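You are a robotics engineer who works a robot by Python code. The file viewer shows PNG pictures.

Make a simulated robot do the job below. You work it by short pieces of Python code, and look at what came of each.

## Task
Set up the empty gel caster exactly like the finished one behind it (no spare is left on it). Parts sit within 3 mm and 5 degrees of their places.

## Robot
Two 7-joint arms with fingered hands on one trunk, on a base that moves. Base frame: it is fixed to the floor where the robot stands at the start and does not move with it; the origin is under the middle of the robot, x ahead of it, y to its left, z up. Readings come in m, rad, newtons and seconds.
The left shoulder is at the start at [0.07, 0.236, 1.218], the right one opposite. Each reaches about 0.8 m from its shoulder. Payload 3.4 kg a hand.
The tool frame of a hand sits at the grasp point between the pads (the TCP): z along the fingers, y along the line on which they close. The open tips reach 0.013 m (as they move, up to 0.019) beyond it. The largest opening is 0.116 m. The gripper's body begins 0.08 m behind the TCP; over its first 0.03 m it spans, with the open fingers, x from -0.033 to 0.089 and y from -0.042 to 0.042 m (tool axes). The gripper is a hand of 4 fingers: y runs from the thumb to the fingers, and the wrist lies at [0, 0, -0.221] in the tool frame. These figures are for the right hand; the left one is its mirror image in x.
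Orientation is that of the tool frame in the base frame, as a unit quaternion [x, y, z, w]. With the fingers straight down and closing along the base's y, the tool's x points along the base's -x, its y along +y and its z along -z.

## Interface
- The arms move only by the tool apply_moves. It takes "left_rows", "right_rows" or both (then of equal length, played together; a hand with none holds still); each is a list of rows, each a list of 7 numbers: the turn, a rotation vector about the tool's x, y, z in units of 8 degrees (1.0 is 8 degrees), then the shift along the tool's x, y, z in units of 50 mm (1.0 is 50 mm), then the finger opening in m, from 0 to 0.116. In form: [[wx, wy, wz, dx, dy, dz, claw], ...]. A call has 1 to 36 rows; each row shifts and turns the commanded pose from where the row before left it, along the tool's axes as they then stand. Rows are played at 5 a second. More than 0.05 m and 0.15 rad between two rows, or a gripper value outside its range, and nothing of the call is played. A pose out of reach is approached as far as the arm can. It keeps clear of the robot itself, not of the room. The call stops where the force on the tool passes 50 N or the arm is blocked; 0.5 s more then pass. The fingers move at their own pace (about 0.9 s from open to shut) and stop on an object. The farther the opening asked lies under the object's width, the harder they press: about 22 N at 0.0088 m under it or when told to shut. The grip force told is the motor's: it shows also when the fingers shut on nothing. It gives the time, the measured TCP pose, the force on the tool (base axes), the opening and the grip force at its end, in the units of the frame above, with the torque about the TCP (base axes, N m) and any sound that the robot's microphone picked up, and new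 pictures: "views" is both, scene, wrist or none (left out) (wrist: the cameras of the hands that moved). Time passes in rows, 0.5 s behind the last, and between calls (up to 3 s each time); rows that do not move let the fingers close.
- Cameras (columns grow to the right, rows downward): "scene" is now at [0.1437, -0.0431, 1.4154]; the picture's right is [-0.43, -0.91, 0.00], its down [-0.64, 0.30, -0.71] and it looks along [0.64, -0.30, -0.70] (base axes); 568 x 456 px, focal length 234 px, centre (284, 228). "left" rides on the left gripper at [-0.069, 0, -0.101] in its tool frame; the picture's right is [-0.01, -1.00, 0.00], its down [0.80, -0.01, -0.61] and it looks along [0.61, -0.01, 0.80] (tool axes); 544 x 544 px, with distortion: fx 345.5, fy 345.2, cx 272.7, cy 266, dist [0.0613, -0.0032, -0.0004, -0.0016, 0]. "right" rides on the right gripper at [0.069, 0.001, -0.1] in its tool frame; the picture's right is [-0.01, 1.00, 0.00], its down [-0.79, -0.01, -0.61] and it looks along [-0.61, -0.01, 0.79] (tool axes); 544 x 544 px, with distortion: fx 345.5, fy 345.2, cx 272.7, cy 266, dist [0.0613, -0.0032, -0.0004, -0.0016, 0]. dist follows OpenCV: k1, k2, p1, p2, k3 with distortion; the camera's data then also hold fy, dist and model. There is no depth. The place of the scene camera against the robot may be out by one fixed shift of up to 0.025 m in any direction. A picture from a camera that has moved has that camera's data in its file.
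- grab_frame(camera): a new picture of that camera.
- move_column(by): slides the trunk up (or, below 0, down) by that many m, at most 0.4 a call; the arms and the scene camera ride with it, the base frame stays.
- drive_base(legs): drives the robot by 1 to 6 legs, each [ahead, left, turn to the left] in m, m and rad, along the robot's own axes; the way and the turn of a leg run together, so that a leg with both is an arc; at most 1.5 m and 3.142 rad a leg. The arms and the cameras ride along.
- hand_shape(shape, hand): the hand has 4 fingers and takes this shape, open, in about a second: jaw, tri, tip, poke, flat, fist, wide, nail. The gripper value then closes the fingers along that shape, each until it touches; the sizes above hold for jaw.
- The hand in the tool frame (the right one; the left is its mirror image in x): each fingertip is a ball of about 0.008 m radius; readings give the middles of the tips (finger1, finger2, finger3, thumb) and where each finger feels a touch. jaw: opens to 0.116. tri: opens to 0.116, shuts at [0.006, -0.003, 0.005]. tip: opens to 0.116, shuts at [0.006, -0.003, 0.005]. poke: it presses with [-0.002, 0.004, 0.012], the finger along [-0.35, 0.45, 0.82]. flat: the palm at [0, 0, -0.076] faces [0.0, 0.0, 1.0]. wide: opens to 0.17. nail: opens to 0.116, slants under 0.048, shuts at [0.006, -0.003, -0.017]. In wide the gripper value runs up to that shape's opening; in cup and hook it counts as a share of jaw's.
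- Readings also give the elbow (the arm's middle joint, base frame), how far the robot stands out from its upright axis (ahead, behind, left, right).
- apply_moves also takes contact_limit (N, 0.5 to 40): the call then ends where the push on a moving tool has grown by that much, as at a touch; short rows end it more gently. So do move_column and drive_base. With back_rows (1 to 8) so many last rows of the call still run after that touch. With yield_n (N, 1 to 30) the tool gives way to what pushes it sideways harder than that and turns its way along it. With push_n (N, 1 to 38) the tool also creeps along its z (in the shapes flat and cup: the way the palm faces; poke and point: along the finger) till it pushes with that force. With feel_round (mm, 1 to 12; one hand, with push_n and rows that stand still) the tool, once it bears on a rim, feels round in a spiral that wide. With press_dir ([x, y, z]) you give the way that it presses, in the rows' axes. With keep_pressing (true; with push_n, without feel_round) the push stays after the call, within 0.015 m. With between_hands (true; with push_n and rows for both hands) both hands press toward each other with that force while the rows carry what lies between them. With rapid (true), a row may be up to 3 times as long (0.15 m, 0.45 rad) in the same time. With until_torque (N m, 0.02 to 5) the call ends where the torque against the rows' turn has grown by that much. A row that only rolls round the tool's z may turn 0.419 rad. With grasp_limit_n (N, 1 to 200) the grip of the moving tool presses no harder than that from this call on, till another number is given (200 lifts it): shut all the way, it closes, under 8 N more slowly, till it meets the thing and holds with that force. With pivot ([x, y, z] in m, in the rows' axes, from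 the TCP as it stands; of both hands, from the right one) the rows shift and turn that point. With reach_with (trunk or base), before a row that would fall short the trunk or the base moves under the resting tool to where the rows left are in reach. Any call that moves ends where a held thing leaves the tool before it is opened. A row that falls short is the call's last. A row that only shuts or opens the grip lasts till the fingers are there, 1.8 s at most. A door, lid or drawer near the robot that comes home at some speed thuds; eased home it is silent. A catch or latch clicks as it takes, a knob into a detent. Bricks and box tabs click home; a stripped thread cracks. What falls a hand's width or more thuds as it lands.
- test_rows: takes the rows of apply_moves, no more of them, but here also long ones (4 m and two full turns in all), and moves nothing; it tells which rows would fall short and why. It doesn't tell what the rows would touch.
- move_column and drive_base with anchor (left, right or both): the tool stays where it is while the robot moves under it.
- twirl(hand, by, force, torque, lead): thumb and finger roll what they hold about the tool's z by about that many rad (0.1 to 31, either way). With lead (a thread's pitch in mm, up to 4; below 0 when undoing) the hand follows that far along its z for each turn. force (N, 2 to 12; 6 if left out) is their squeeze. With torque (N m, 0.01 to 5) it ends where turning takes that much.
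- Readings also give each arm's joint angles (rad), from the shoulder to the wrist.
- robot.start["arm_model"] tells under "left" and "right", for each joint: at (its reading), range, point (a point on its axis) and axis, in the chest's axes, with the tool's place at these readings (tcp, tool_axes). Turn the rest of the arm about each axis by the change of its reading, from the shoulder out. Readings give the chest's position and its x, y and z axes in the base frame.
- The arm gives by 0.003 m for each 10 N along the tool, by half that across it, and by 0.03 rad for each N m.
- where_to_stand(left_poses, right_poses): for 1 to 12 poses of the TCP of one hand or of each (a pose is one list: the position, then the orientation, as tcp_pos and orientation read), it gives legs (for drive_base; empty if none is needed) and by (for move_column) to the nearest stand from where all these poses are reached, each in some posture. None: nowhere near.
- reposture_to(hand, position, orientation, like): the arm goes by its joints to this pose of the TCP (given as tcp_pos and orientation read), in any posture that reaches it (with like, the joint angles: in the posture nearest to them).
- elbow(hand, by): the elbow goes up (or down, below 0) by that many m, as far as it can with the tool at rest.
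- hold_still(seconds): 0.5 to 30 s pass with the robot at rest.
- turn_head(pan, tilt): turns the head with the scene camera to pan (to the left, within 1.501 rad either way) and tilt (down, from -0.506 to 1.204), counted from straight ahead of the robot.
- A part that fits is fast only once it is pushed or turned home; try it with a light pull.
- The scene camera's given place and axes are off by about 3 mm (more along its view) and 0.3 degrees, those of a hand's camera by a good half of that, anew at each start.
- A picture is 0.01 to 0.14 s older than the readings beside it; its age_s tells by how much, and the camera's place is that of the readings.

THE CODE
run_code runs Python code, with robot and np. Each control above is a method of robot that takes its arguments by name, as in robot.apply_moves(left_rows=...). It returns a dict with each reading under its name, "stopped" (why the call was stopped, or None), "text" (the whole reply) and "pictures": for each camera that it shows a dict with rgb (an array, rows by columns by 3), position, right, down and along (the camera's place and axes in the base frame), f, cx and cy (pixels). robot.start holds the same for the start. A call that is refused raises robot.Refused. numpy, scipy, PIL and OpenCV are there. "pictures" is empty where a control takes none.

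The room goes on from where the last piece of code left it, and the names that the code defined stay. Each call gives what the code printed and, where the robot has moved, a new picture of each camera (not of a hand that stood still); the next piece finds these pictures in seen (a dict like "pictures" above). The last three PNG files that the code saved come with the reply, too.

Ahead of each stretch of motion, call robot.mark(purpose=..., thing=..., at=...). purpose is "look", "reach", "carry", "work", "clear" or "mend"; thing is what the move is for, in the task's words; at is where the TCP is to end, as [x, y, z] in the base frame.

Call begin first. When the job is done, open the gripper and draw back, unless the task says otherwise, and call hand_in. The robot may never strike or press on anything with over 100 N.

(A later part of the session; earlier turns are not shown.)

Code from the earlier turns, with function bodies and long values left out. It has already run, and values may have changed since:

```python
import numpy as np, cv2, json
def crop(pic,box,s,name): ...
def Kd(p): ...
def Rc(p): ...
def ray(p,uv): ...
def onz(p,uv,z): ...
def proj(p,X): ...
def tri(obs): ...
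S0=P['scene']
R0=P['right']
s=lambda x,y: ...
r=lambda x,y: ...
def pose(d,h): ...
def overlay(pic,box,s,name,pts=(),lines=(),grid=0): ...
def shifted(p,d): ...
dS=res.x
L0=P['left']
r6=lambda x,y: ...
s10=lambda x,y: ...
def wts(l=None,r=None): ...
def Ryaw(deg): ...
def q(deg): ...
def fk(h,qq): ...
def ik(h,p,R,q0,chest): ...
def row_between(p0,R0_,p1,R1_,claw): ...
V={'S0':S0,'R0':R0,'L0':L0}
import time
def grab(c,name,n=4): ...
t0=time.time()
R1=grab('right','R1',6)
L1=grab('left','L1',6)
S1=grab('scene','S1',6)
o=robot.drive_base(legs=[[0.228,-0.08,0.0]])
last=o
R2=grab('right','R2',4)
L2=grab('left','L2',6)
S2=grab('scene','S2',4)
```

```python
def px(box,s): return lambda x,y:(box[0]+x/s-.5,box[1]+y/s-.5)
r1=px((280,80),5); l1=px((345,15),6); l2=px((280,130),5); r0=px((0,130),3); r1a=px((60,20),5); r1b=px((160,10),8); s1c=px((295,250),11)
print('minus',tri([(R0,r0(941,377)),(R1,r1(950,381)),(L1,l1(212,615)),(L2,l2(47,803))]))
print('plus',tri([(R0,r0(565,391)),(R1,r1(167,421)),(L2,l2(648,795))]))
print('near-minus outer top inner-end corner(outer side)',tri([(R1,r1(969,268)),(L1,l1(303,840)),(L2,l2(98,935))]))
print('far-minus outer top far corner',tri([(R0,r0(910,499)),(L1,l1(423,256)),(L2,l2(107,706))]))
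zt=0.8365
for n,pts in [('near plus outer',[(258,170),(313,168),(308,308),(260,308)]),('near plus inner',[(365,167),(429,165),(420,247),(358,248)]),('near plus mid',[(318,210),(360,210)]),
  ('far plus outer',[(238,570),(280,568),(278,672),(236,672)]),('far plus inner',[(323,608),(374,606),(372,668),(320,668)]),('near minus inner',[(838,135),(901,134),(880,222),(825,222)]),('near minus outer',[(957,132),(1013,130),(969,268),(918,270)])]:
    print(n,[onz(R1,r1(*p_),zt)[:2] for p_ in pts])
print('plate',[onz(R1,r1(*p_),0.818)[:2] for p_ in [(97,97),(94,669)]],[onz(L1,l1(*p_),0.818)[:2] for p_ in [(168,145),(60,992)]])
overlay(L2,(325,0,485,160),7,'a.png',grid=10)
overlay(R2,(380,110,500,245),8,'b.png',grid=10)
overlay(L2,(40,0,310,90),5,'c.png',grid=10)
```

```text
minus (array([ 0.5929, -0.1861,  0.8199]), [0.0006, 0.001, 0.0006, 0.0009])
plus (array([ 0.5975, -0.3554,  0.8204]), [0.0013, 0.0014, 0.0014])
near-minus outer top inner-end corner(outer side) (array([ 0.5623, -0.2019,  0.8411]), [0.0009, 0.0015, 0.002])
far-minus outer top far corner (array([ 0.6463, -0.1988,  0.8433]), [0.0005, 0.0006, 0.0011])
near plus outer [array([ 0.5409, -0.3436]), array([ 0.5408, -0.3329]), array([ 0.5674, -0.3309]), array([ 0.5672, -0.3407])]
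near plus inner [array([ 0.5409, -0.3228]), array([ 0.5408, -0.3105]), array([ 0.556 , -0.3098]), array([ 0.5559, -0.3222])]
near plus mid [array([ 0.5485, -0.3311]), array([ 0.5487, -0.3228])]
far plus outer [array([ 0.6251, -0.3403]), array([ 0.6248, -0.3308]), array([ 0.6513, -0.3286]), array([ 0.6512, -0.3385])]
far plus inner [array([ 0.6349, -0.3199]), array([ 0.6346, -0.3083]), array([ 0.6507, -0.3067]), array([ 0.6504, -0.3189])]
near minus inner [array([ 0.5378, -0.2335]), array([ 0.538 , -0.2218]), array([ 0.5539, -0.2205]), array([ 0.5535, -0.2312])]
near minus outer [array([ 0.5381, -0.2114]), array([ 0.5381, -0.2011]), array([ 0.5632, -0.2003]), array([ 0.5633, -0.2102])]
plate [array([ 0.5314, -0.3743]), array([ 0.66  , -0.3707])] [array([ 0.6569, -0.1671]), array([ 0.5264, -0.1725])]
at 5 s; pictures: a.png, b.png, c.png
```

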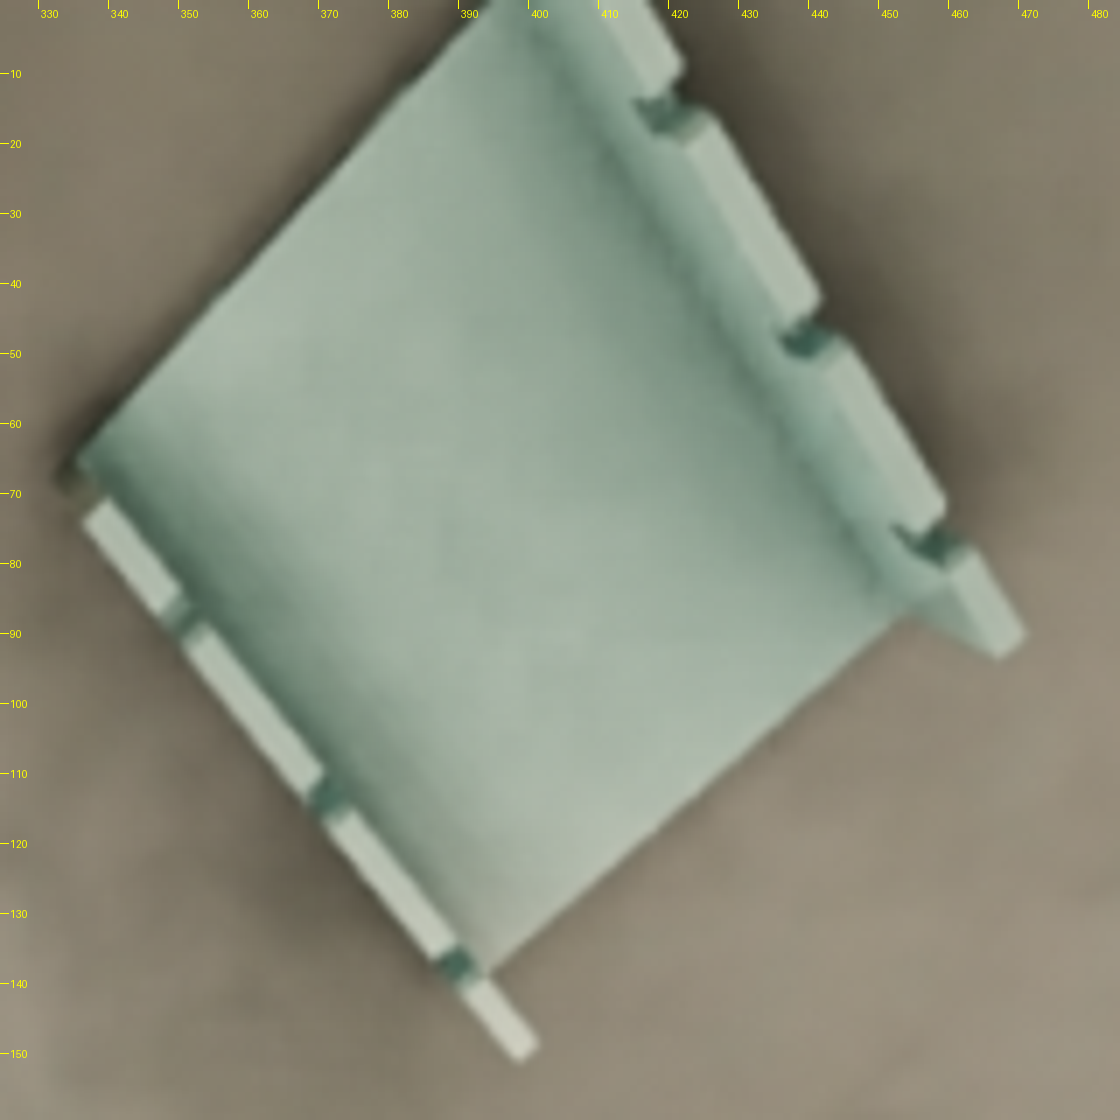

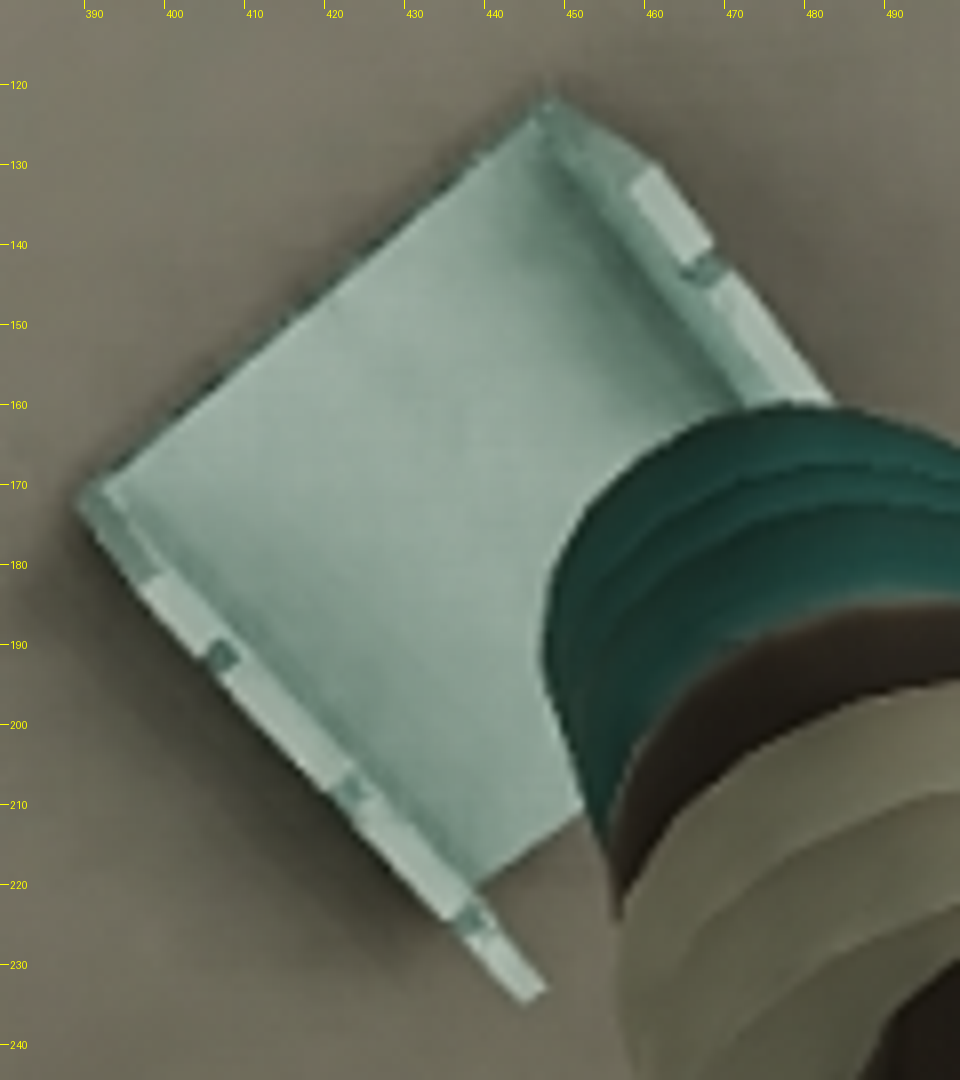

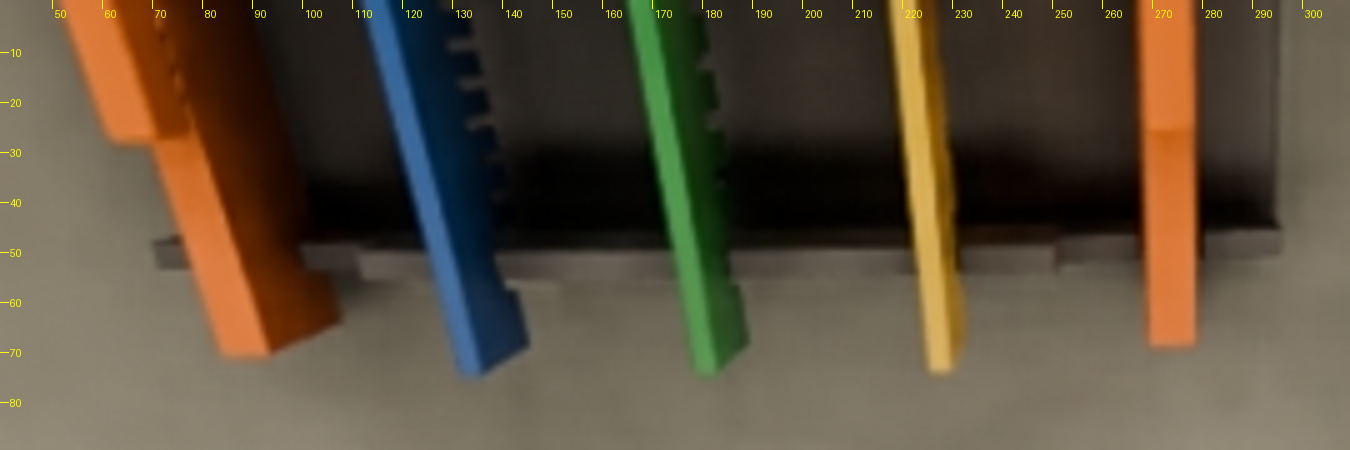

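```python
lib=r'''
import numpy as np, cv2
from scipy.spatial.transform import Rotation as Rot
from scipy.ndimage import map_coordinates, gaussian_filter
from scipy.spatial import cKDTree
from PIL import Image, ImageDraw
def sb(u0,u1,v0,v1,w0,w1): return [[min(u0,u1),min(v0,v1),w0],[max(u0,u1),max(v0,v1),w1]]
def boxes(kind,D):
    B=[]
    if kind=='caster':
        B.append(sb(-D['pl'],D['pl'],-D['pw'],D['pw'],-D['pt'],0))
        for a in(1,-1):
            for b in(1,-1):
                B.append(sb(a*D['u1'],a*D['u2'],b*D['v1'],b*D['v3'],0,D['hp']))
                B.append(sb(a*D['u2'],a*D['u3'],b*D['v2'],b*D['v3'],0,D['hp']))
                B.append(sb(a*D['u3'],a*D['u4'],b*D['v0'],b*D['v3'],0,D['hp']))
    if kind=='tray':
        L,W,t,H=D['tl'],D['tw'],D['tt'],D['th'];n=D['nw']/2;h=H-D['nd']
        B.append(sb(-L,L,-W+t,W-t,0,D['tf']))
        us=[-L,-D['nu']-n,-D['nu']+n,-n,n,D['nu']-n,D['nu']+n,L]
        for b in(1,-1):
            B.append(sb(-L,L,b*(W-t),b*W,0,h))
            for i in range(4): B.append(sb(us[2*i],us[2*i+1],b*(W-t),b*W,h,H))
    if kind=='dam':
        t=D['dt']/2
        B.append(sb(-t,t,-D['dl'],D['dl'],0,D['dh'])); B.append(sb(-t,t,-D['tabl'],D['tabl'],D['dh'],D['dH']))
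    if kind=='comb':   # origin: underside of the bar
        t=D['ct']/2
        B.append(sb(-t,t,-D['cl'],D['cl'],0,D['ch']))
    return np.array(B)
EI=[]
for ax in range(3):
    o=[i for i in range(3) if i!=ax]
    for i in(0,1):
        for j in(0,1):
            a=[0,0,0];a[o[0]]=i;a[o[1]]=j;b=list(a);b[ax]=1;EI.append((ax,a,b))
def T_of(X,n):
    R=Rot.from_euler('ZYX',[X[n+'.yaw'],X.get(n+'.ry',0),X.get(n+'.rx',0)]).as_matrix()
    return np.array([X[n+'.x'],X[n+'.y'],X[n+'.z']]),R
def cam_of(X,V,vn):
    p=V[vn]; R=np.array([p['right'],p['down'],p['along']],float).T
    u,s,vt=np.linalg.svd(R);R=u@vt; c=np.array(p['position'],float); k=vn[0]
    g=lambda pre:np.array([X.get(pre+a,0.) for a in 'xyz'])
    c=c+R@g('m'+k+'.t')+g(vn+'.t')+(g('shift.') if k=='S' else 0)
    R=Rot.from_rotvec(g(vn+'.r')).as_matrix()@R@Rot.from_rotvec(g('m'+k+'.r')).as_matrix()
    return c,R
def prj(p,c,R,Pw):
    Y=(Pw-c)@R; x=Y[:,0]/Y[:,2];y=Y[:,1]/Y[:,2]
    if 'dist' in p:
        k1,k2,p1,p2,k3=p['dist'];r2=x*x+y*y;f=1+k1*r2+k2*r2*r2
        x,y=x*f+2*p1*x*y+p2*(r2+2*x*x),y*f+p1*(r2+2*y*y)+2*p2*x*y
    return np.c_[p['f']*x+p['cx'],p.get('fy',p['f'])*y+p['cy']]
def inside(B,Q): return ((Q[:,None,:]>B[None,:,0])&(Q[:,None,:]<B[None,:,1])).all(2).any(1)
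def occl(B,c,Q,eps=4e-4):
    d=Q-c; L=np.linalg.norm(d,axis=1); d=d/L[:,None]; d=np.where(np.abs(d)<1e-9,1e-9,d)
    t0=((B[None,:,0]+2e-5-c)/d[:,None,:]);t1=((B[None,:,1]-2e-5-c)/d[:,None,:])
    tn=np.minimum(t0,t1).max(2);tf=np.maximum(t0,t1).min(2)
    return ((tn<tf)&(tn<L[:,None]-eps)&(tf>0)).any(1)
def samples(X,V,vn,objs,step=1.5):
    """objs: list of (name,kind). returns per object: box idx, weights(3), axis, uv, normal"""
    p=V[vn];c,R=cam_of(X,V,vn);out=[]
    G={n:(boxes(k,X),)+T_of(X,n) for n,k in objs}
    for n,k in objs:
        B,t,Ro=G[n];bi=[];W=[];AX=[]
        if ((t-c)@R)[2]<0.03: continue
        for i in range(len(B)):
            for ax,a,b in EI:
                if k=='caster' and i==0: continue
                a=np.array(a,float);b=np.array(b,float)
                e=np.array([B[i,0]+a*(B[i,1]-B[i,0]),B[i,0]+b*(B[i,1]-B[i,0])])@Ro.T+t
                uv=prj(p,c,R,e);l=np.linalg.norm(uv[1]-uv[0])
                if l<3.2 or l>1500: continue
                m=max(1,int((l-3)/step)+1)
                for s_ in(np.linspace(1.5/l,1-1.5/l,m) if m>1 else [.5]): bi.append(i);W.append(a+(b-a)*s_);AX.append(ax)
        if not bi: continue
        bi=np.array(bi);W=np.array(W);AX=np.array(AX)
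        Q=B[bi,0]+W*(B[bi,1]-B[bi,0]);cnt=np.zeros(len(Q),int);I=np.eye(3)
        for s1 in(1,-1):
            for s2 in(1,-1): cnt+=inside(B,Q+5e-5*(s1*I[(AX+1)%3]+s2*I[(AX+2)%3]))
        ok=(cnt==1)|(cnt==3); Pw=Q@Ro.T+t
        for n2,(B2,t2,R2) in G.items(): ok&=~occl(B2,(c-t2)@R2,(Pw-t2)@R2)
        uv=prj(p,c,R,Pw);tg=prj(p,c,R,Pw+1e-4*I[AX]@Ro.T)-uv;tg/=np.linalg.norm(tg,axis=1)[:,None]+1e-12
        H,Wd=p['rgb'].shape[:2]; Y=(Pw-c)@R
        ok&=(uv[:,0]>3)&(uv[:,0]<Wd-4)&(uv[:,1]>3)&(uv[:,1]<H-4)&(Y[:,2]>0.02)&(np.hypot(Y[:,0],Y[:,1])<1.5*Y[:,2])
        if 'mask' in p:
            ii=np.clip(np.round(uv).astype(int),0,[Wd-1,H-1]); ok&=~p['mask'][ii[:,1],ii[:,0]]
        if ok.any(): out.append(dict(n=n,k=k,vn=vn,bi=bi[ok],W=W[ok],uv=uv[ok],nr=np.c_[-tg[ok,1],tg[ok,0]]))
    return out
def match(V,S,rng,gmin=3.,sep=2.0):
    if not S: return []
    p=V[S[0]['vn']]; im=p.get('f32',p['rgb']).astype(float)
    if 'sm' not in p: p['sm']=gaussian_filter(im,(.5,.5,0))
    im=p['sm']; al=np.vstack([s['uv'] for s in S]);an=np.vstack([s['nr'] for s in S]);tr=cKDTree(al);out=[]
    ds=np.arange(-rng-.5,rng+.51,.125)
    for s in S:
        uv,nr=s['uv'],s['nr'];tg=np.c_[nr[:,1],-nr[:,0]];pr=0
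        for o in(-.7,0,.7):
            pts=uv[:,None]+ds[None,:,None]*nr[:,None]+o*tg[:,None]
            pr=pr+np.stack([map_coordinates(im[...,ch],[pts[...,1],pts[...,0]],order=3 if False else 1,mode='nearest') for ch in range(3)],-1)/3
        g=np.linalg.norm(pr[:,8:]-pr[:,:-8],axis=2);dd=ds[4:-4]
        g=gaussian_filter(g,(0,2),mode='nearest')
        j=(g*np.exp(-.5*(dd/(rng*.9))**2)).argmax(1);idx=np.arange(len(j))
        for _ in range(12):
            j=np.where(g[idx,np.minimum(j+1,len(dd)-1)]>g[idx,j],np.minimum(j+1,len(dd)-1),np.where(g[idx,np.maximum(j-1,0)]>g[idx,j],np.maximum(j-1,0),j))
        ok=(j>0)&(j<len(dd)-1)&(g[idx,j]>gmin);jj=np.clip(j,1,len(dd)-2)
        a,b,c=g[idx,jj-1],g[idx,jj],g[idx,jj+1];d=dd[jj]+.125*np.clip(.5*(a-c)/np.minimum(a-2*b+c,-1e-9),-1,1)
        for i,nb in enumerate(tr.query_ball_point(uv,sep+.8)):
            e=al[nb]-uv[i];dn=np.abs(e@nr[i])
            if ((dn>.3)&(dn<sep)&(np.abs(an[nb]@nr[i])>.85)&(np.abs(e@tg[i])<1.2)).any(): ok[i]=False
        if ok.any(): out.append(dict(n=s['n'],k=s['k'],vn=s['vn'],bi=s['bi'][ok],W=s['W'][ok],nr=nr[ok],tg=(uv+d[:,None]*nr)[ok],w=np.clip(b[ok]/15,.3,1)))
    return out
def resid(X,V,M):
    r=[];cc={};gg={}
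    for m in M:
        if m['vn'] not in cc: cc[m['vn']]=cam_of(X,V,m['vn'])
        if m['n'] not in gg: gg[m['n']]=(boxes(m['k'],X),)+T_of(X,m['n'])
        B,t,Ro=gg[m['n']];bi=m['bi'];Q=B[bi,0]+m['W']*(B[bi,1]-B[bi,0])
        r.append(((prj(V[m['vn']],*cc[m['vn']],Q@Ro.T+t)-m['tg'])*m['nr']).sum(1))
    return np.concatenate(r)
def fit(X,V,scene,free,rngs=(3,2,1.5,1.5),link=None,extra=None,sig=.9,verbose=True,sep=2.0):
    """free: name -> (prior mean or None, sigma)"""
    X=dict(X);ks=list(free);mu=np.array([X.get(k,0.) if free[k][0] is None else free[k][0] for k in ks]);sg=np.array([free[k][1] for k in ks])
    def mk(x):
        Y=dict(X);Y.update(zip(ks,x))
        if link: link(Y)
        return Y
    x=np.array([X.get(k,0.) for k in ks])
    for rng in rngs:
        Y=mk(x);M=[]
        for vn,objs in scene.items(): M+=match(V,samples(Y,V,vn,objs),rng,sep=sep)
        w0=np.concatenate([m['w']*(.6 if m['vn'][0]=='S' else 1) for m in M])/sig
        def F(x):
            Y=mk(x);return np.r_[resid(Y,V,M),extra(Y) if extra else []]
        r=F(x);J=np.array([(F(x+1e-6*np.eye(len(x))[i])-r)/1e-6 for i in range(len(x))]).T;n=len(w0)
        for it in range(6):
            w=np.r_[w0/np.sqrt(1+(r[:n]/(.3*rng))**2),np.ones(len(r)-n)]
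            A=np.vstack([J*w[:,None],np.diag(1/sg)]);b=np.r_[r*w,(x-mu)/sg]
            x=x-np.linalg.lstsq(A*sg,b,rcond=None)[0]*sg;r=F(x)
    Y=mk(x);sd=dict(zip(ks,np.sqrt(np.diag(np.linalg.inv((A*sg).T@(A*sg))))*sg))
    if verbose:
        i=0;txt=[]
        for m in M:
            e=r[i:i+len(m['w'])];i+=len(m['w']);txt.append('%s/%s n%d %.2f'%(m['vn'],m['n'],len(e),np.median(np.abs(e))))
        print('; '.join(txt))
    return Y,sd
def show(X,V,vn,objs,name,box=None,s=None,pad=12,gam=1):
    S=samples(X,V,vn,objs,step=1.);p=V[vn];al=np.vstack([q['uv'] for q in S]) if S else np.zeros((0,2))
    if box is None: box=(max(0,int(al[:,0].min()-pad)),max(0,int(al[:,1].min()-pad)),min(p['rgb'].shape[1],int(al[:,0].max()+pad)),min(p['rgb'].shape[0],int(al[:,1].max()+pad)))
    if s is None: s=max(1,int(min(1400/(box[2]-box[0]),1100/(box[3]-box[1]))))
    im=Image.fromarray((255*(p['rgb']/255.)**gam).astype(np.uint8)).crop(box);im=im.resize((im.width*s,im.height*s),Image.BICUBIC);d=ImageDraw.Draw(im)
    for u,v in al:
        x,y=(u+.5-box[0])*s,(v+.5-box[1])*s;d.rectangle([x-.6,y-.6,x+.6,y+.6],fill=(255,0,255))
    d.text((4,4),'%s %s x%d'%(vn,box,s),fill='yellow')
    if name: im.save(name)
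    return im
'''
open('ef.py','w').write(lib); exec(lib)
X=dict(pl=.1,pw=.065,pt=.02,u1=.0375,u2=.0495,u3=.058,u4=.068,v0=.029,v1=.039,v2=.047,v3=.055,hp=.022,
       tl=.049,tw=.038,tt=.004,th=.03,tf=.003,nu=.032,nw=.005,nd=.008,dt=.007,dl=.046,dh=.032,dH=.044,tabl=.016,ct=.004,cl=.05,ch=.025)
X.update({'shift.x':dS[0],'shift.y':dS[1],'shift.z':dS[2]})
X.update({'C.x':.595,'C.y':-.2707,'C.z':.82,'C.yaw':np.deg2rad(91.6)})
l2a=px((325,0),7); r2b=px((380,110),8)
a=tri([(L2,l2a(520,1062)),(R2,r2b(655,162))]);b=tri([(L2,l2a(1027,633)),(R2,r2b(138,590))]);c=tri([(L2,l2a(82,520)),(V['R0'],r6(520,322))])
print(a,b,c, onz(R2,r2b(525,1005),a[0][2]),onz(L2,l2a(82,520),a[0][2]))
print('ref minus',onz(R1,r1a(972,367),.82),'plate',onz(R1,r1a(1070,683),.82),onz(R1,r1a(160,715),.82))
for n,pp,z in [('dam top',[(375,230),(455,230),(497,1152),(568,1152)],.852),('tab',[(408,602),(480,600),(455,920),(518,918)],.864),('comb',[(145,227),(185,225),(328,1205),(355,1205)],.866)]:
    print(n,[onz(R1,r1b(*p_),z)[:2] for p_ in pp])
```

```text
(array([ 0.7924, -0.2912,  0.8281]), [0.0015, 0.0015]) (array([ 0.8482, -0.3437,  0.8283]), [0.0015, 0.0015]) (array([ 0.8647, -0.2185,  0.8342]), [0.001, 0.001]) [ 0.9171 -0.2691  0.8281] [ 0.8637 -0.2185  0.8281]
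ref minus [ 0.5251 -0.4191  0.82  ] plate [ 0.5876 -0.4005  0.82  ] [ 0.5942 -0.6012  0.82  ]
dam top [array([ 0.4788, -0.4545]), array([ 0.4788, -0.4463]), array([ 0.573 , -0.4525]), array([ 0.5731, -0.4436])]
tab [array([ 0.5101, -0.4537]), array([ 0.51 , -0.446]), array([ 0.5422, -0.4526]), array([ 0.5421, -0.4453])]
comb [array([ 0.4775, -0.4749]), array([ 0.4773, -0.471 ]), array([ 0.5744, -0.4716]), array([ 0.5745, -0.4683])]
at 5 s; pictures: none, as the robot has not moved
```

```python
def fingermask(p):
    im=p['rgb'].astype(int); H,W=im.shape[:2]
    m=np.zeros((H,W),np.uint8)
    cv2.fillPoly(m,[np.array([(0,200),(20,178),(40,158),(75,157),(98,180),(98,215),(88,255),(120,255),(128,280),(124,370),(154,435),(395,435),(416,370),(416,270),(435,254),(455,255),(446,185),(460,160),(500,158),(544,195),(544,544),(0,544)])],1)
    return m>0
for k in V:
    if k[0] in 'LR': V[k]['mask']=fingermask(V[k])
m=np.zeros((456,568),np.uint8);cv2.fillPoly(m,[np.array([(283,258),(283,190),(320,150),(390,150),(390,222),(368,236),(345,222),(322,232),(312,258)])],1);cv2.fillPoly(m,[np.array([(130,190),(192,235),(192,256),(130,256)])],1)
cv2.fillPoly(m,[np.array([(438,456),(438,375),(568,290),(568,456)])],1)
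for k in V:
    if k[0]=='S': V[k]['mask']=m>0
def setp(n,x,y,z,yaw): X.update({n+'.x':x,n+'.y':y,n+'.z':z,n+'.yaw':yaw})
setp('T',.8555,-.2808,.80,np.deg2rad(46)); X['tl']=.0505;X['tw']=.0385;X['th']=.028
setp('RC',.5265,-.5035,.82,np.deg2rad(91.7))
X.update({'RT.du':0,'RT.dv':0,'RD1.du':.0545,'RD2.du':-.0545,'RD1.dv':0,'RD2.dv':0,'RG.du':.032,'RG.dv':0,'RG.dz':.02,'RT.dy':0})
def link(Y):
    t,R=T_of(Y,'RC')
    for n in('RT','RD1','RD2','RG'):
        p=t+R@np.array([Y[n+'.du'],Y[n+'.dv'],Y.get(n+'.dz',0)])
        Y[n+'.x'],Y[n+'.y'],Y[n+'.z']=p; Y[n+'.yaw']=Y['RC.yaw']+Y.get(n+'.dy',0)
    Y['RC.z']=Y['C.z']
link(X)
C=[('C','caster')];T=[('T','tray')];REF=[('RC','caster'),('RT','tray'),('RD1','dam'),('RD2','dam'),('RG','comb')]
def camfree(vs):
    f={}
    for k in set(v[0] for v in vs):
        for a in 'xyz':
            f['m'+k+'.t'+a]=(0,.0017 if k!='S' else .003); f['m'+k+'.r'+a]=(0,.003 if k!='S' else .005)
            if k=='S': f['shift.'+a]=(0,.015)
    for v in vs:
        for a in 'xyz': f[v+'.t'+a]=(0,.0006); f[v+'.r'+a]=(0,.0015)
    return f
def posefree(n,ax=('x','y','z','yaw')): return {n+'.'+a:(None,.02 if a in 'xyz' else .1) for a in ax}
dims=lambda ks,s=.004:{k:(None,s) for k in ks.split()}
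sc={'R0':C+T,'R1':C+T+REF,'L1':C,'L2':C+T,'R2':T,'S1':C+REF+T,'S2':C+T+REF}
fr={**camfree(sc),**posefree('C'),**posefree('T'),**posefree('RC',('x','y','yaw'))}
X1,sd=fit(X,V,sc,fr,rngs=(4,3,2))
fr.update(dims('u1 u2 u3 u4 v0 v1 v2 v3 hp tl tw tt th tf nu nw nd dt dl dh dH tabl ct cl ch RT.du RT.dv RD1.du RD2.du RD1.dv RD2.dv RG.du RG.dv RG.dz'))
X1,sd=fit(X1,V,sc,fr,rngs=(3,2.5,2,1.5,1.5),link=link)
def pr(X,sd,ks): print(', '.join('%s %.2f±%.2f'%((k,X[k]*1000,sd.get(k,0)*1000) if not k.endswith(('yaw','.rx','.ry','.rz','.dy')) else (k,np.rad2deg(X[k]),np.rad2deg(sd.get(k,0)))) for k in ks))
pr(X1,sd,[k for k in fr if not(k[0] in 'LRS' and k[1].isdigit())])
show(X1,V,'R1',REF,'a.png');show(X1,V,'R1',C,'b.png');show(X1,V,'L2',T,'c.png')
```

```text
R0/C n276 0.58; R0/T n100 0.26; R1/C n421 0.59; R1/T n225 0.78; R1/RC n249 0.29; R1/RT n407 0.38; R1/RD1 n203 0.64; R1/RD2 n29 0.52; R1/RG n223 0.24; L1/C n362 0.45; L2/C n274 0.54; L2/T n400 0.19; R2/T n142 0.28; S1/C n84 0.27; S1/RC n52 0.28; S1/RT n35 0.12; S1/RD1 n36 0.46; S1/RD2 n26 0.92; S1/RG n6 0.60; S1/T n43 0.24; S2/C n96 0.23; S2/T n61 0.13; S2/RC n108 0.71; S2/RT n53 0.40; S2/RD1 n103 0.54; S2/RD2 n54 0.70; S2/RG n41 0.43
R0/C n282 0.17; R0/T n113 0.11; R1/C n418 0.14; R1/T n232 0.17; R1/RC n281 0.16; R1/RT n413 0.16; R1/RD1 n201 0.18; R1/RD2 n231 0.12; R1/RG n212 0.16; L1/C n378 0.20; L2/C n273 0.14; L2/T n485 0.11; R2/T n142 0.10; S1/C n90 0.16; S1/RC n48 0.17; S1/RT n34 0.18; S1/RD1 n43 0.24; S1/RD2 n38 0.28; S1/RG n7 0.34; S1/T n62 0.14; S2/C n96 0.12; S2/T n88 0.13; S2/RC n99 0.13; S2/RT n65 0.11; S2/RD1 n96 0.18; S2/RD2 n82 0.18; S2/RG n23 0.59
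mS.tx -0.38±2.94, mS.rx -0.08±0.18, shift.x 0.55±3.64, mS.ty 0.31±2.94, mS.ry 0.27±0.16, shift.y 10.18±3.74, mS.tz 0.09±2.94, mS.rz 0.02±0.14, shift.z -7.17±3.32, mL.tx 0.15±1.31, mL.rx -0.12±0.10, mL.ty 0.09±1.19, mL.ry 0.04±0.10, mL.tz 1.21±1.17, mL.rz -0.08±0.10, mR.tx -0.03±1.30, mR.rx 0.00±0.09, mR.ty -1.05±1.15, mR.ry 0.03±0.08, mR.tz 2.63±1.12, mR.rz 0.08±0.09, C.x 592.23±1.29, C.y -270.69±1.28, C.z 819.86±0.70, C.yaw 91.68±0.10, T.x 855.40±1.35, T.y -281.71±1.33, T.z 798.18±0.66, T.yaw 46.46±0.11, RC.x 526.72±1.36, RC.y -501.31±1.39, RC.yaw 91.99±0.10, u1 38.46±0.10, u2 50.11±0.15, u3 59.73±0.14, u4 69.06±0.14, v0 28.34±0.11, v1 38.95±0.12, v2 46.90±0.16, v3 53.82±0.12, hp 21.60±0.19, tl 50.23±0.14, tw 38.37±0.09, tt 4.04±0.06, th 30.29±0.39, tf 0.92±0.38, nu 32.21±0.18, nw 4.83±0.27, nd 9.68±0.64, dt 7.94±0.11, dl 45.99±0.24, dh 36.22±0.36, dH 50.19±0.42, tabl 15.70±0.16, ct 3.73±0.14, cl 47.67±0.97, ch 27.61±1.00, RT.du -0.99±0.28, RT.dv -0.66±0.18, RD1.du 54.57±0.21, RD2.du -55.62±0.31, RD1.dv -0.02±0.26, RD2.dv -0.38±0.26, RG.du 32.05±0.69, RG.dv -0.04±0.92, RG.dz 20.63±3.11
at 5 s; pictures: a.png, b.png, c.png
```

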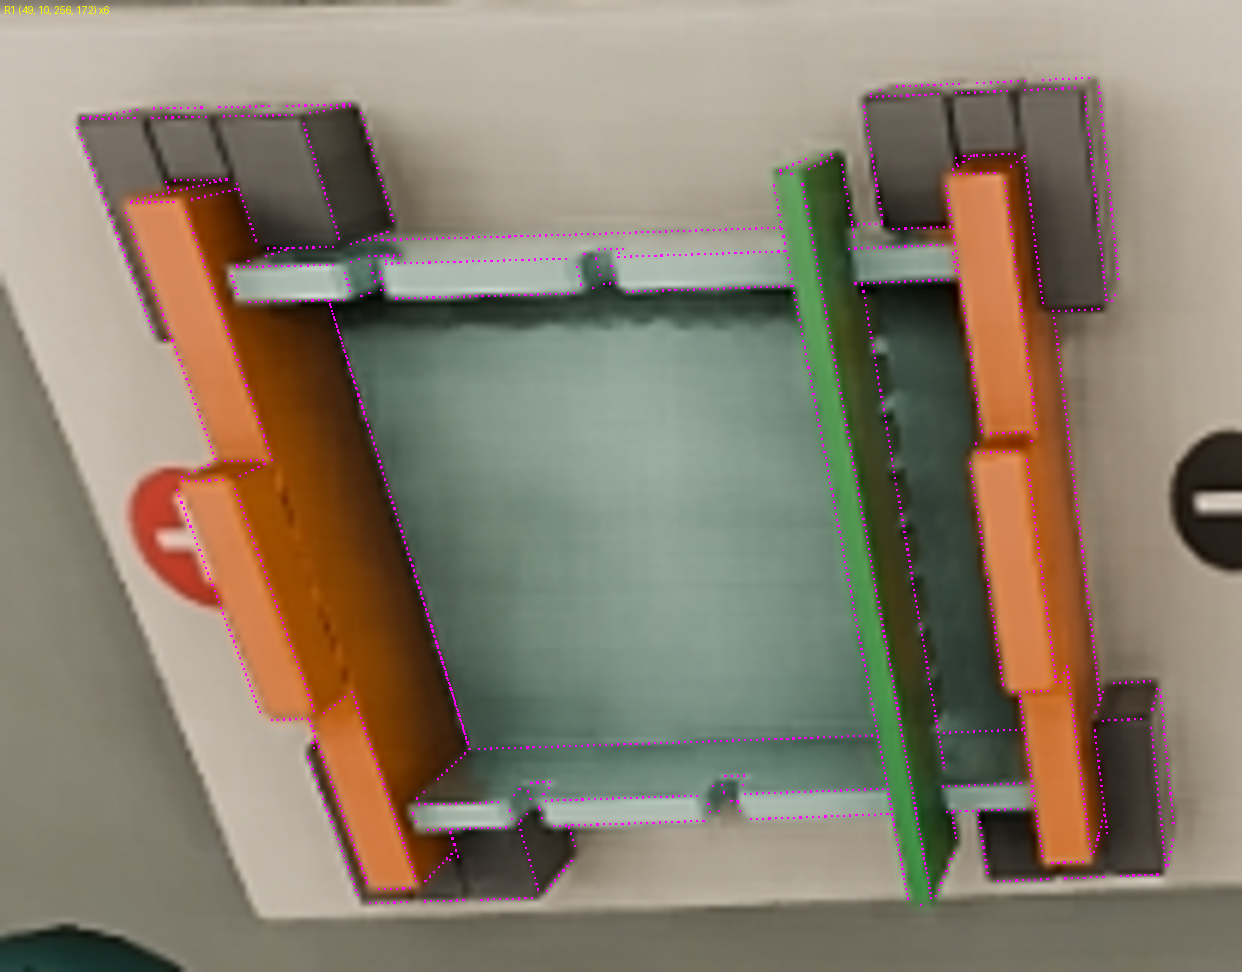

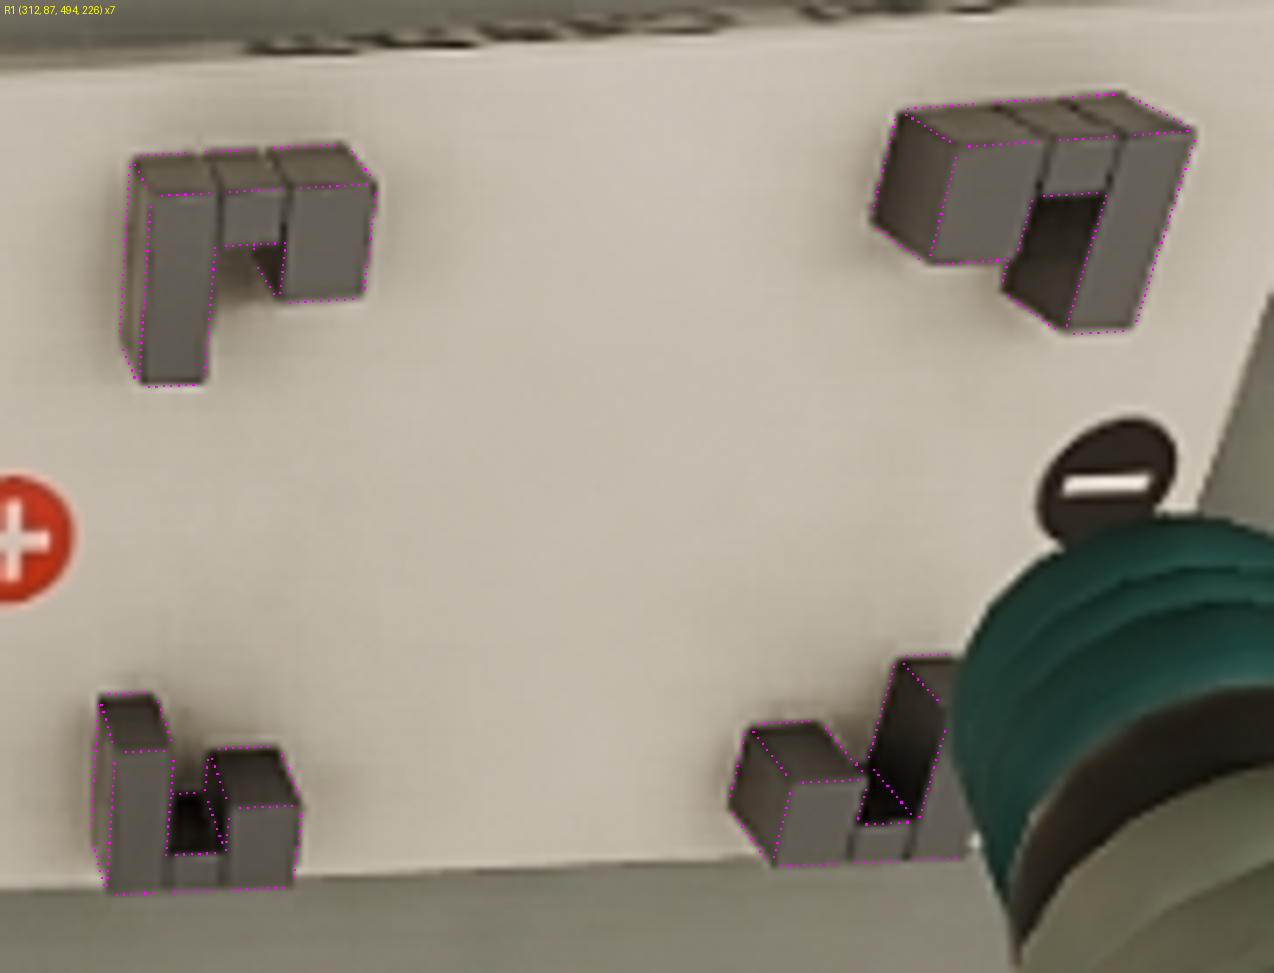

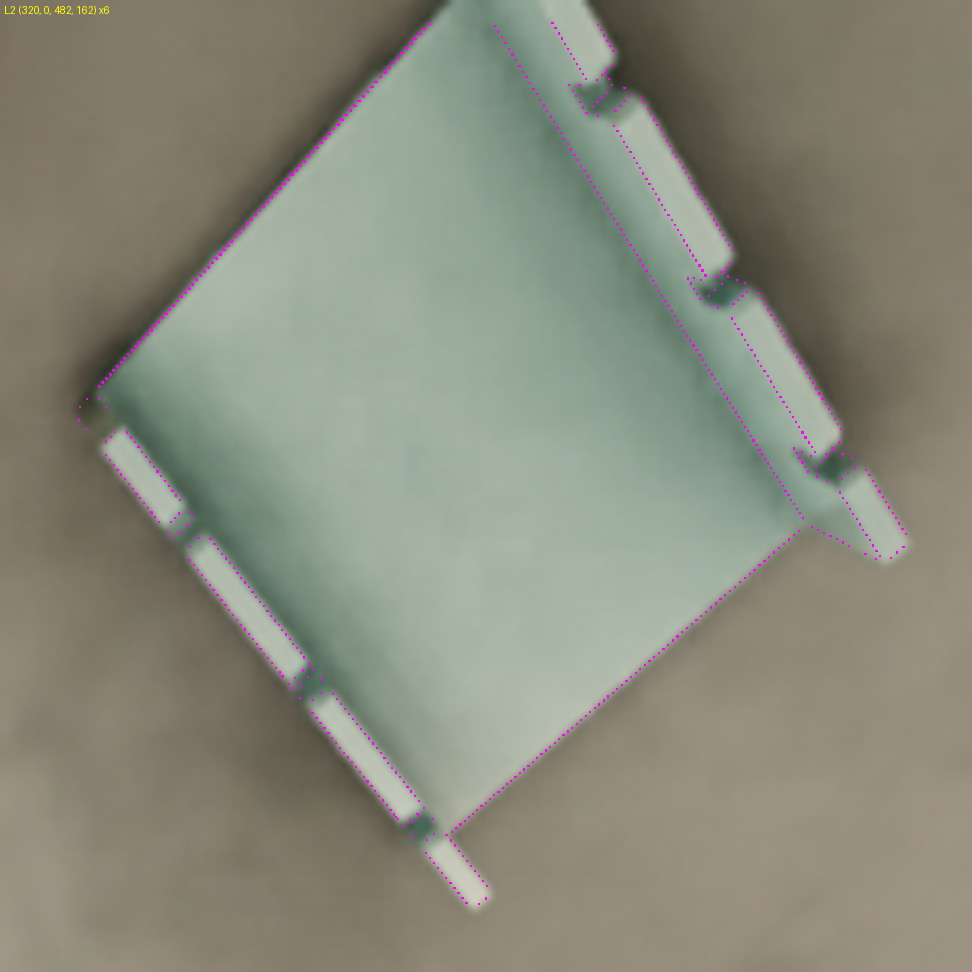

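```python
X=X1
from scipy.spatial.transform import Slerp
from scipy.special import comb as nCk
cmd=[np.array([0.8506,-0.1603,1.0897]),pose(last,'left')[1]]; claw=0.116
def plan(ctrl,R1_,claw1,vmax=0.036,wmax=0.12,rot=(0,1),cl=(0,.7),n=None,start=None):
    """Bezier from the commanded pose through control points; eased rows"""
    p0,R0_=cmd if start is None else start
    Pc=np.array([p0]+[np.array(c,float) for c in ctrl]);m=len(Pc)-1
    t=np.linspace(0,1,400);B=sum(nCk(m,i)*((1-t)**(m-i)*t**i)[:,None]*Pc[i] for i in range(m+1))
    L=np.r_[0,np.cumsum(np.linalg.norm(np.diff(B,axis=0),axis=1))]
    ang=np.linalg.norm(Rot.from_matrix(R0_.T@R1_).as_rotvec())
    if n is None: n=int(max(2,np.ceil(1.3*L[-1]/vmax),np.ceil(1.35*ang/wmax/(rot[1]-rot[0]))))
    k=np.arange(1,n+1)/n; e=0.5*k+0.5*(3*k**2-2*k**3)
    sl=Slerp([0,1],Rot.from_matrix([R0_,R1_]));rows=[];p,R=p0,R0_
    for ki,ei in zip(k,e):
        pn=np.array([np.interp(ei*L[-1],L,B[:,j]) for j in range(3)]) if L[-1]>1e-9 else p0
        Rn=sl(np.clip((ei-rot[0])/(rot[1]-rot[0]),0,1)).as_matrix()
        c=claw+(claw1-claw)*np.clip((ki-cl[0])/(cl[1]-cl[0]),0,1)
        rows.append(row_between(p,R,pn,Rn,c));p,R=pn,Rn
    return rows,(p,R)
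def brief(o):
    p,R=pose(o,'left')
    print('t',o['t'],'stopped',o['stopped'],'| tcp',p,'cmd',cmd[0],'| rot err(deg,base)',np.rad2deg(Rot.from_matrix(R@cmd[1].T).as_rotvec()).round(2))
    print('  F',o['left_ft_force'],'T',o['left_ft_torque'],'gap',o['left_finger_gap'],'grip',o['left_finger_force'],'q',o['left_joint angles'],'elbow',o['left_elbow'])
    ex=[l for l in o['text'].split('\n') if not l.startswith(('t:','right_','left_tcp','left_ori','left_ft','left_finger_','left_shape','left_joint','left_elbow','trunk travel','stands out','chest axes','head pan'))]
    print('  '+'\n  '.join(ex))
def play(rows,end,**kw):
    global cmd,claw,last
    o=robot.apply_moves(left_rows=rows,**kw); last=o; claw=rows[-1][6]
    cmd=list(end) if not o['stopped'] else list(pose(o,'left'))
    brief(o); return o
ty=np.rad2deg(X['T.yaw']); tgt=np.array([X['T.x'],X['T.y'],0.821])
rows,end=plan([(tgt[0],tgt[1],1.02),(tgt[0],tgt[1],0.885)],Ryaw(ty),0.102)
print(len(rows),robot.test_rows(left_rows=rows)['text'])
robot.mark(purpose="reach",thing="gel tray",at=list(map(float,tgt)))
o=play(rows,end)
L3=grab('left','L3',6); print(L3['position'])
show(X,V,'L3',T+C,'a.png',box=(0,0,544,544),s=2)
```

```text
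10 every row is in reach
left fingertips at the last pose, as now bent (base frame): [[0.819, -0.223, 0.88], [0.793, -0.25, 0.88], [0.889, -0.341, 0.881], [0.915, -0.314, 0.881]]
t 8.2 stopped None | tcp [ 0.8543 -0.281   0.8855] cmd [ 0.8554 -0.2817  0.885 ] | rot err(deg,base) [ 0.2  -0.17 -0.05]
  F [0.4, -0.1, 0.4] T [0.0, -0.01, 0.0] gap 0.102 grip 0.1 q [1.463, 0.037, -1.789, 1.166, -1.59, 1.321, 0.384] elbow [0.7009, -0.0229, 1.1824]
  left_fingertips: [[-0.0195, 0.0589, 0.0047], [0.0189, 0.0589, 0.0049], [0.0186, -0.0587, 0.0052], [-0.0191, -0.0585, 0.0031]]
  left joints allow a turn about the tool's z of: [3.316, -2.618]
  robot x, y, heading: [0.3614, -0.2411, -0.004]
  chest position: [0.3633, -0.2423, 1.2182]
[ 0.9009 -0.2317  0.9858]
at 8 s; pictures: scene, left, a.png
```

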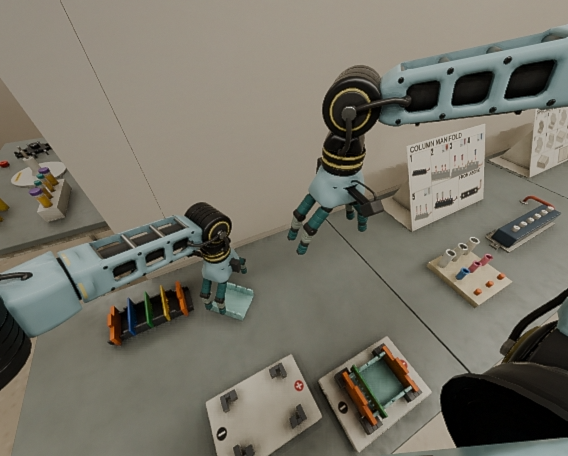

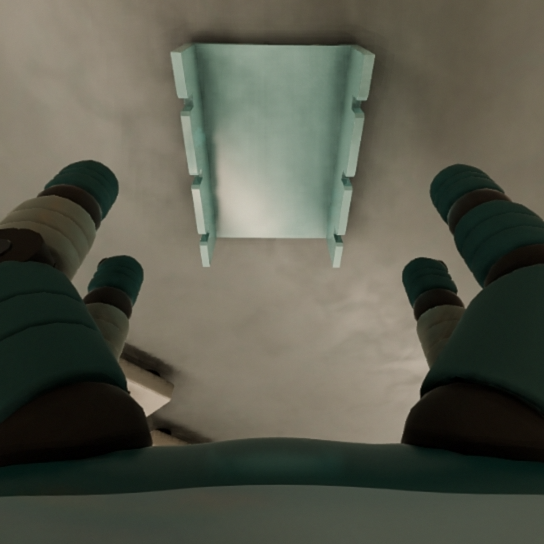

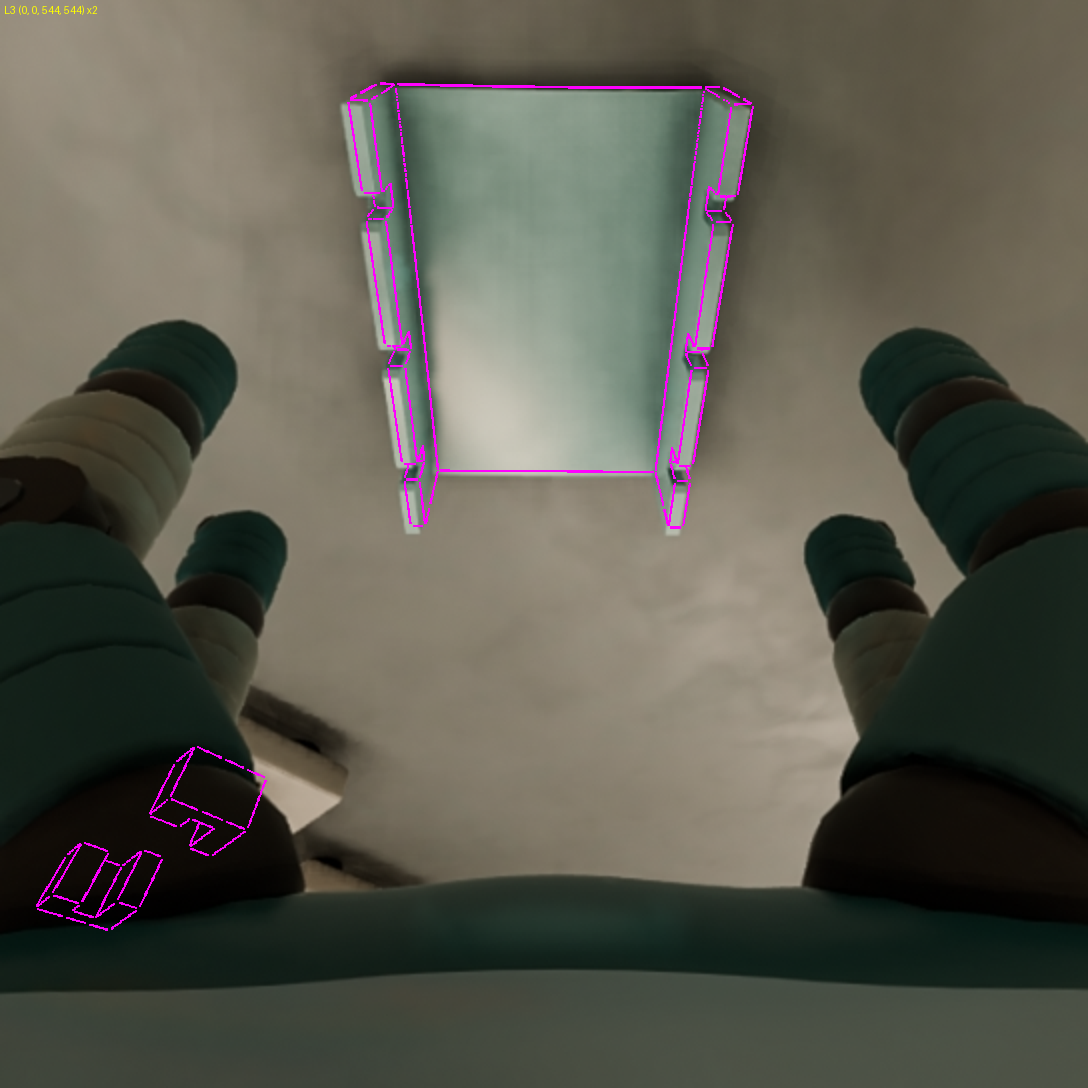

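```python
sc['L3']=T
X['tf']=.003
fr.update(camfree(sc))
X,sd=fit(X,V,{'L3':T},{k:v for k,v in camfree(['L3']).items() if k.startswith('L3')},rngs=(5,3,2))
X,sd=fit(X,V,sc,fr,rngs=(3,2,1.5,1.5),link=link)
pr(X,sd,[k for k in fr if not(k[0] in 'LRS' and k[1].isdigit()) or k.startswith('L3')])
show(X,V,'L3',T,'a.png')
overlay(L3,(160,30,385,280),4,'b.png')
```

```text
L3/T n917 0.37
R0/C n279 0.17; R0/T n97 0.13; R1/C n417 0.15; R1/T n227 0.12; R1/RC n287 0.17; R1/RT n370 0.15; R1/RD1 n162 0.20; R1/RD2 n175 0.14; R1/RG n210 0.15; L1/C n371 0.19; L2/C n273 0.16; L2/T n378 0.12; R2/T n139 0.10; S1/C n91 0.16; S1/RC n46 0.17; S1/RT n23 0.19; S1/RD1 n31 0.16; S1/RD2 n38 0.24; S1/RG n8 0.23; S1/T n61 0.19; S2/C n95 0.11; S2/T n87 0.17; S2/RC n102 0.14; S2/RT n65 0.12; S2/RD1 n78 0.17; S2/RD2 n56 0.24; S2/RG n20 0.65; L3/T n797 0.17
mS.tx -0.36±2.94, mS.rx -0.06±0.18, shift.x 0.23±3.58, mS.ty 0.33±2.94, mS.ry 0.24±0.16, shift.y 9.68±3.71, mS.tz 0.09±2.94, mS.rz 0.05±0.14, shift.z -7.42±3.31, mL.tx 0.40±0.86, mL.rx -0.13±0.08, mL.ty -0.13±0.89, mL.ry 0.11±0.09, mL.tz 2.26±0.86, mL.rz -0.03±0.09, mR.tx -0.08±1.09, mR.rx -0.05±0.09, mR.ty -1.39±0.98, mR.ry 0.04±0.08, mR.tz 2.65±1.07, mR.rz 0.09±0.09, C.x 592.11±0.95, C.y -270.91±0.93, C.z 820.52±0.73, C.yaw 91.67±0.09, T.x 854.76±0.87, T.y -281.94±0.88, T.z 798.59±0.65, T.yaw 46.38±0.10, RC.x 526.63±1.11, RC.y -501.04±1.11, RC.yaw 91.97±0.10, u1 38.38±0.10, u2 50.02±0.14, u3 59.63±0.13, u4 68.91±0.13, v0 28.29±0.11, v1 38.86±0.11, v2 46.84±0.15, v3 53.75±0.11, hp 21.51±0.18, tl 49.91±0.12, tw 38.24±0.08, tt 3.96±0.04, th 31.00±0.43, tf 1.90±0.45, nu 32.02±0.10, nw 5.13±0.12, nd 9.66±0.29, dt 7.89±0.11, dl 45.90±0.31, dh 37.08±1.69, dH 51.07±1.64, tabl 15.66±0.18, ct 3.71±0.14, cl 47.40±0.95, ch 28.38±1.01, RT.du -1.12±0.29, RT.dv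 -0.64±0.19, RD1.du 54.42±0.31, RD2.du -55.42±0.80, RD1.dv 0.01±0.41, RD2.dv -0.32±0.41, RG.du 32.05±0.68, RG.dv -0.05±0.90, RG.dz 20.98±3.10, L3.tx 0.10±0.54, L3.rx -0.02±0.07, L3.ty -0.08±0.54, L3.ry -0.02±0.08, L3.tz -0.73±0.46, L3.rz 0.05±0.07
at 8 s; pictures: a.png, b.png
```

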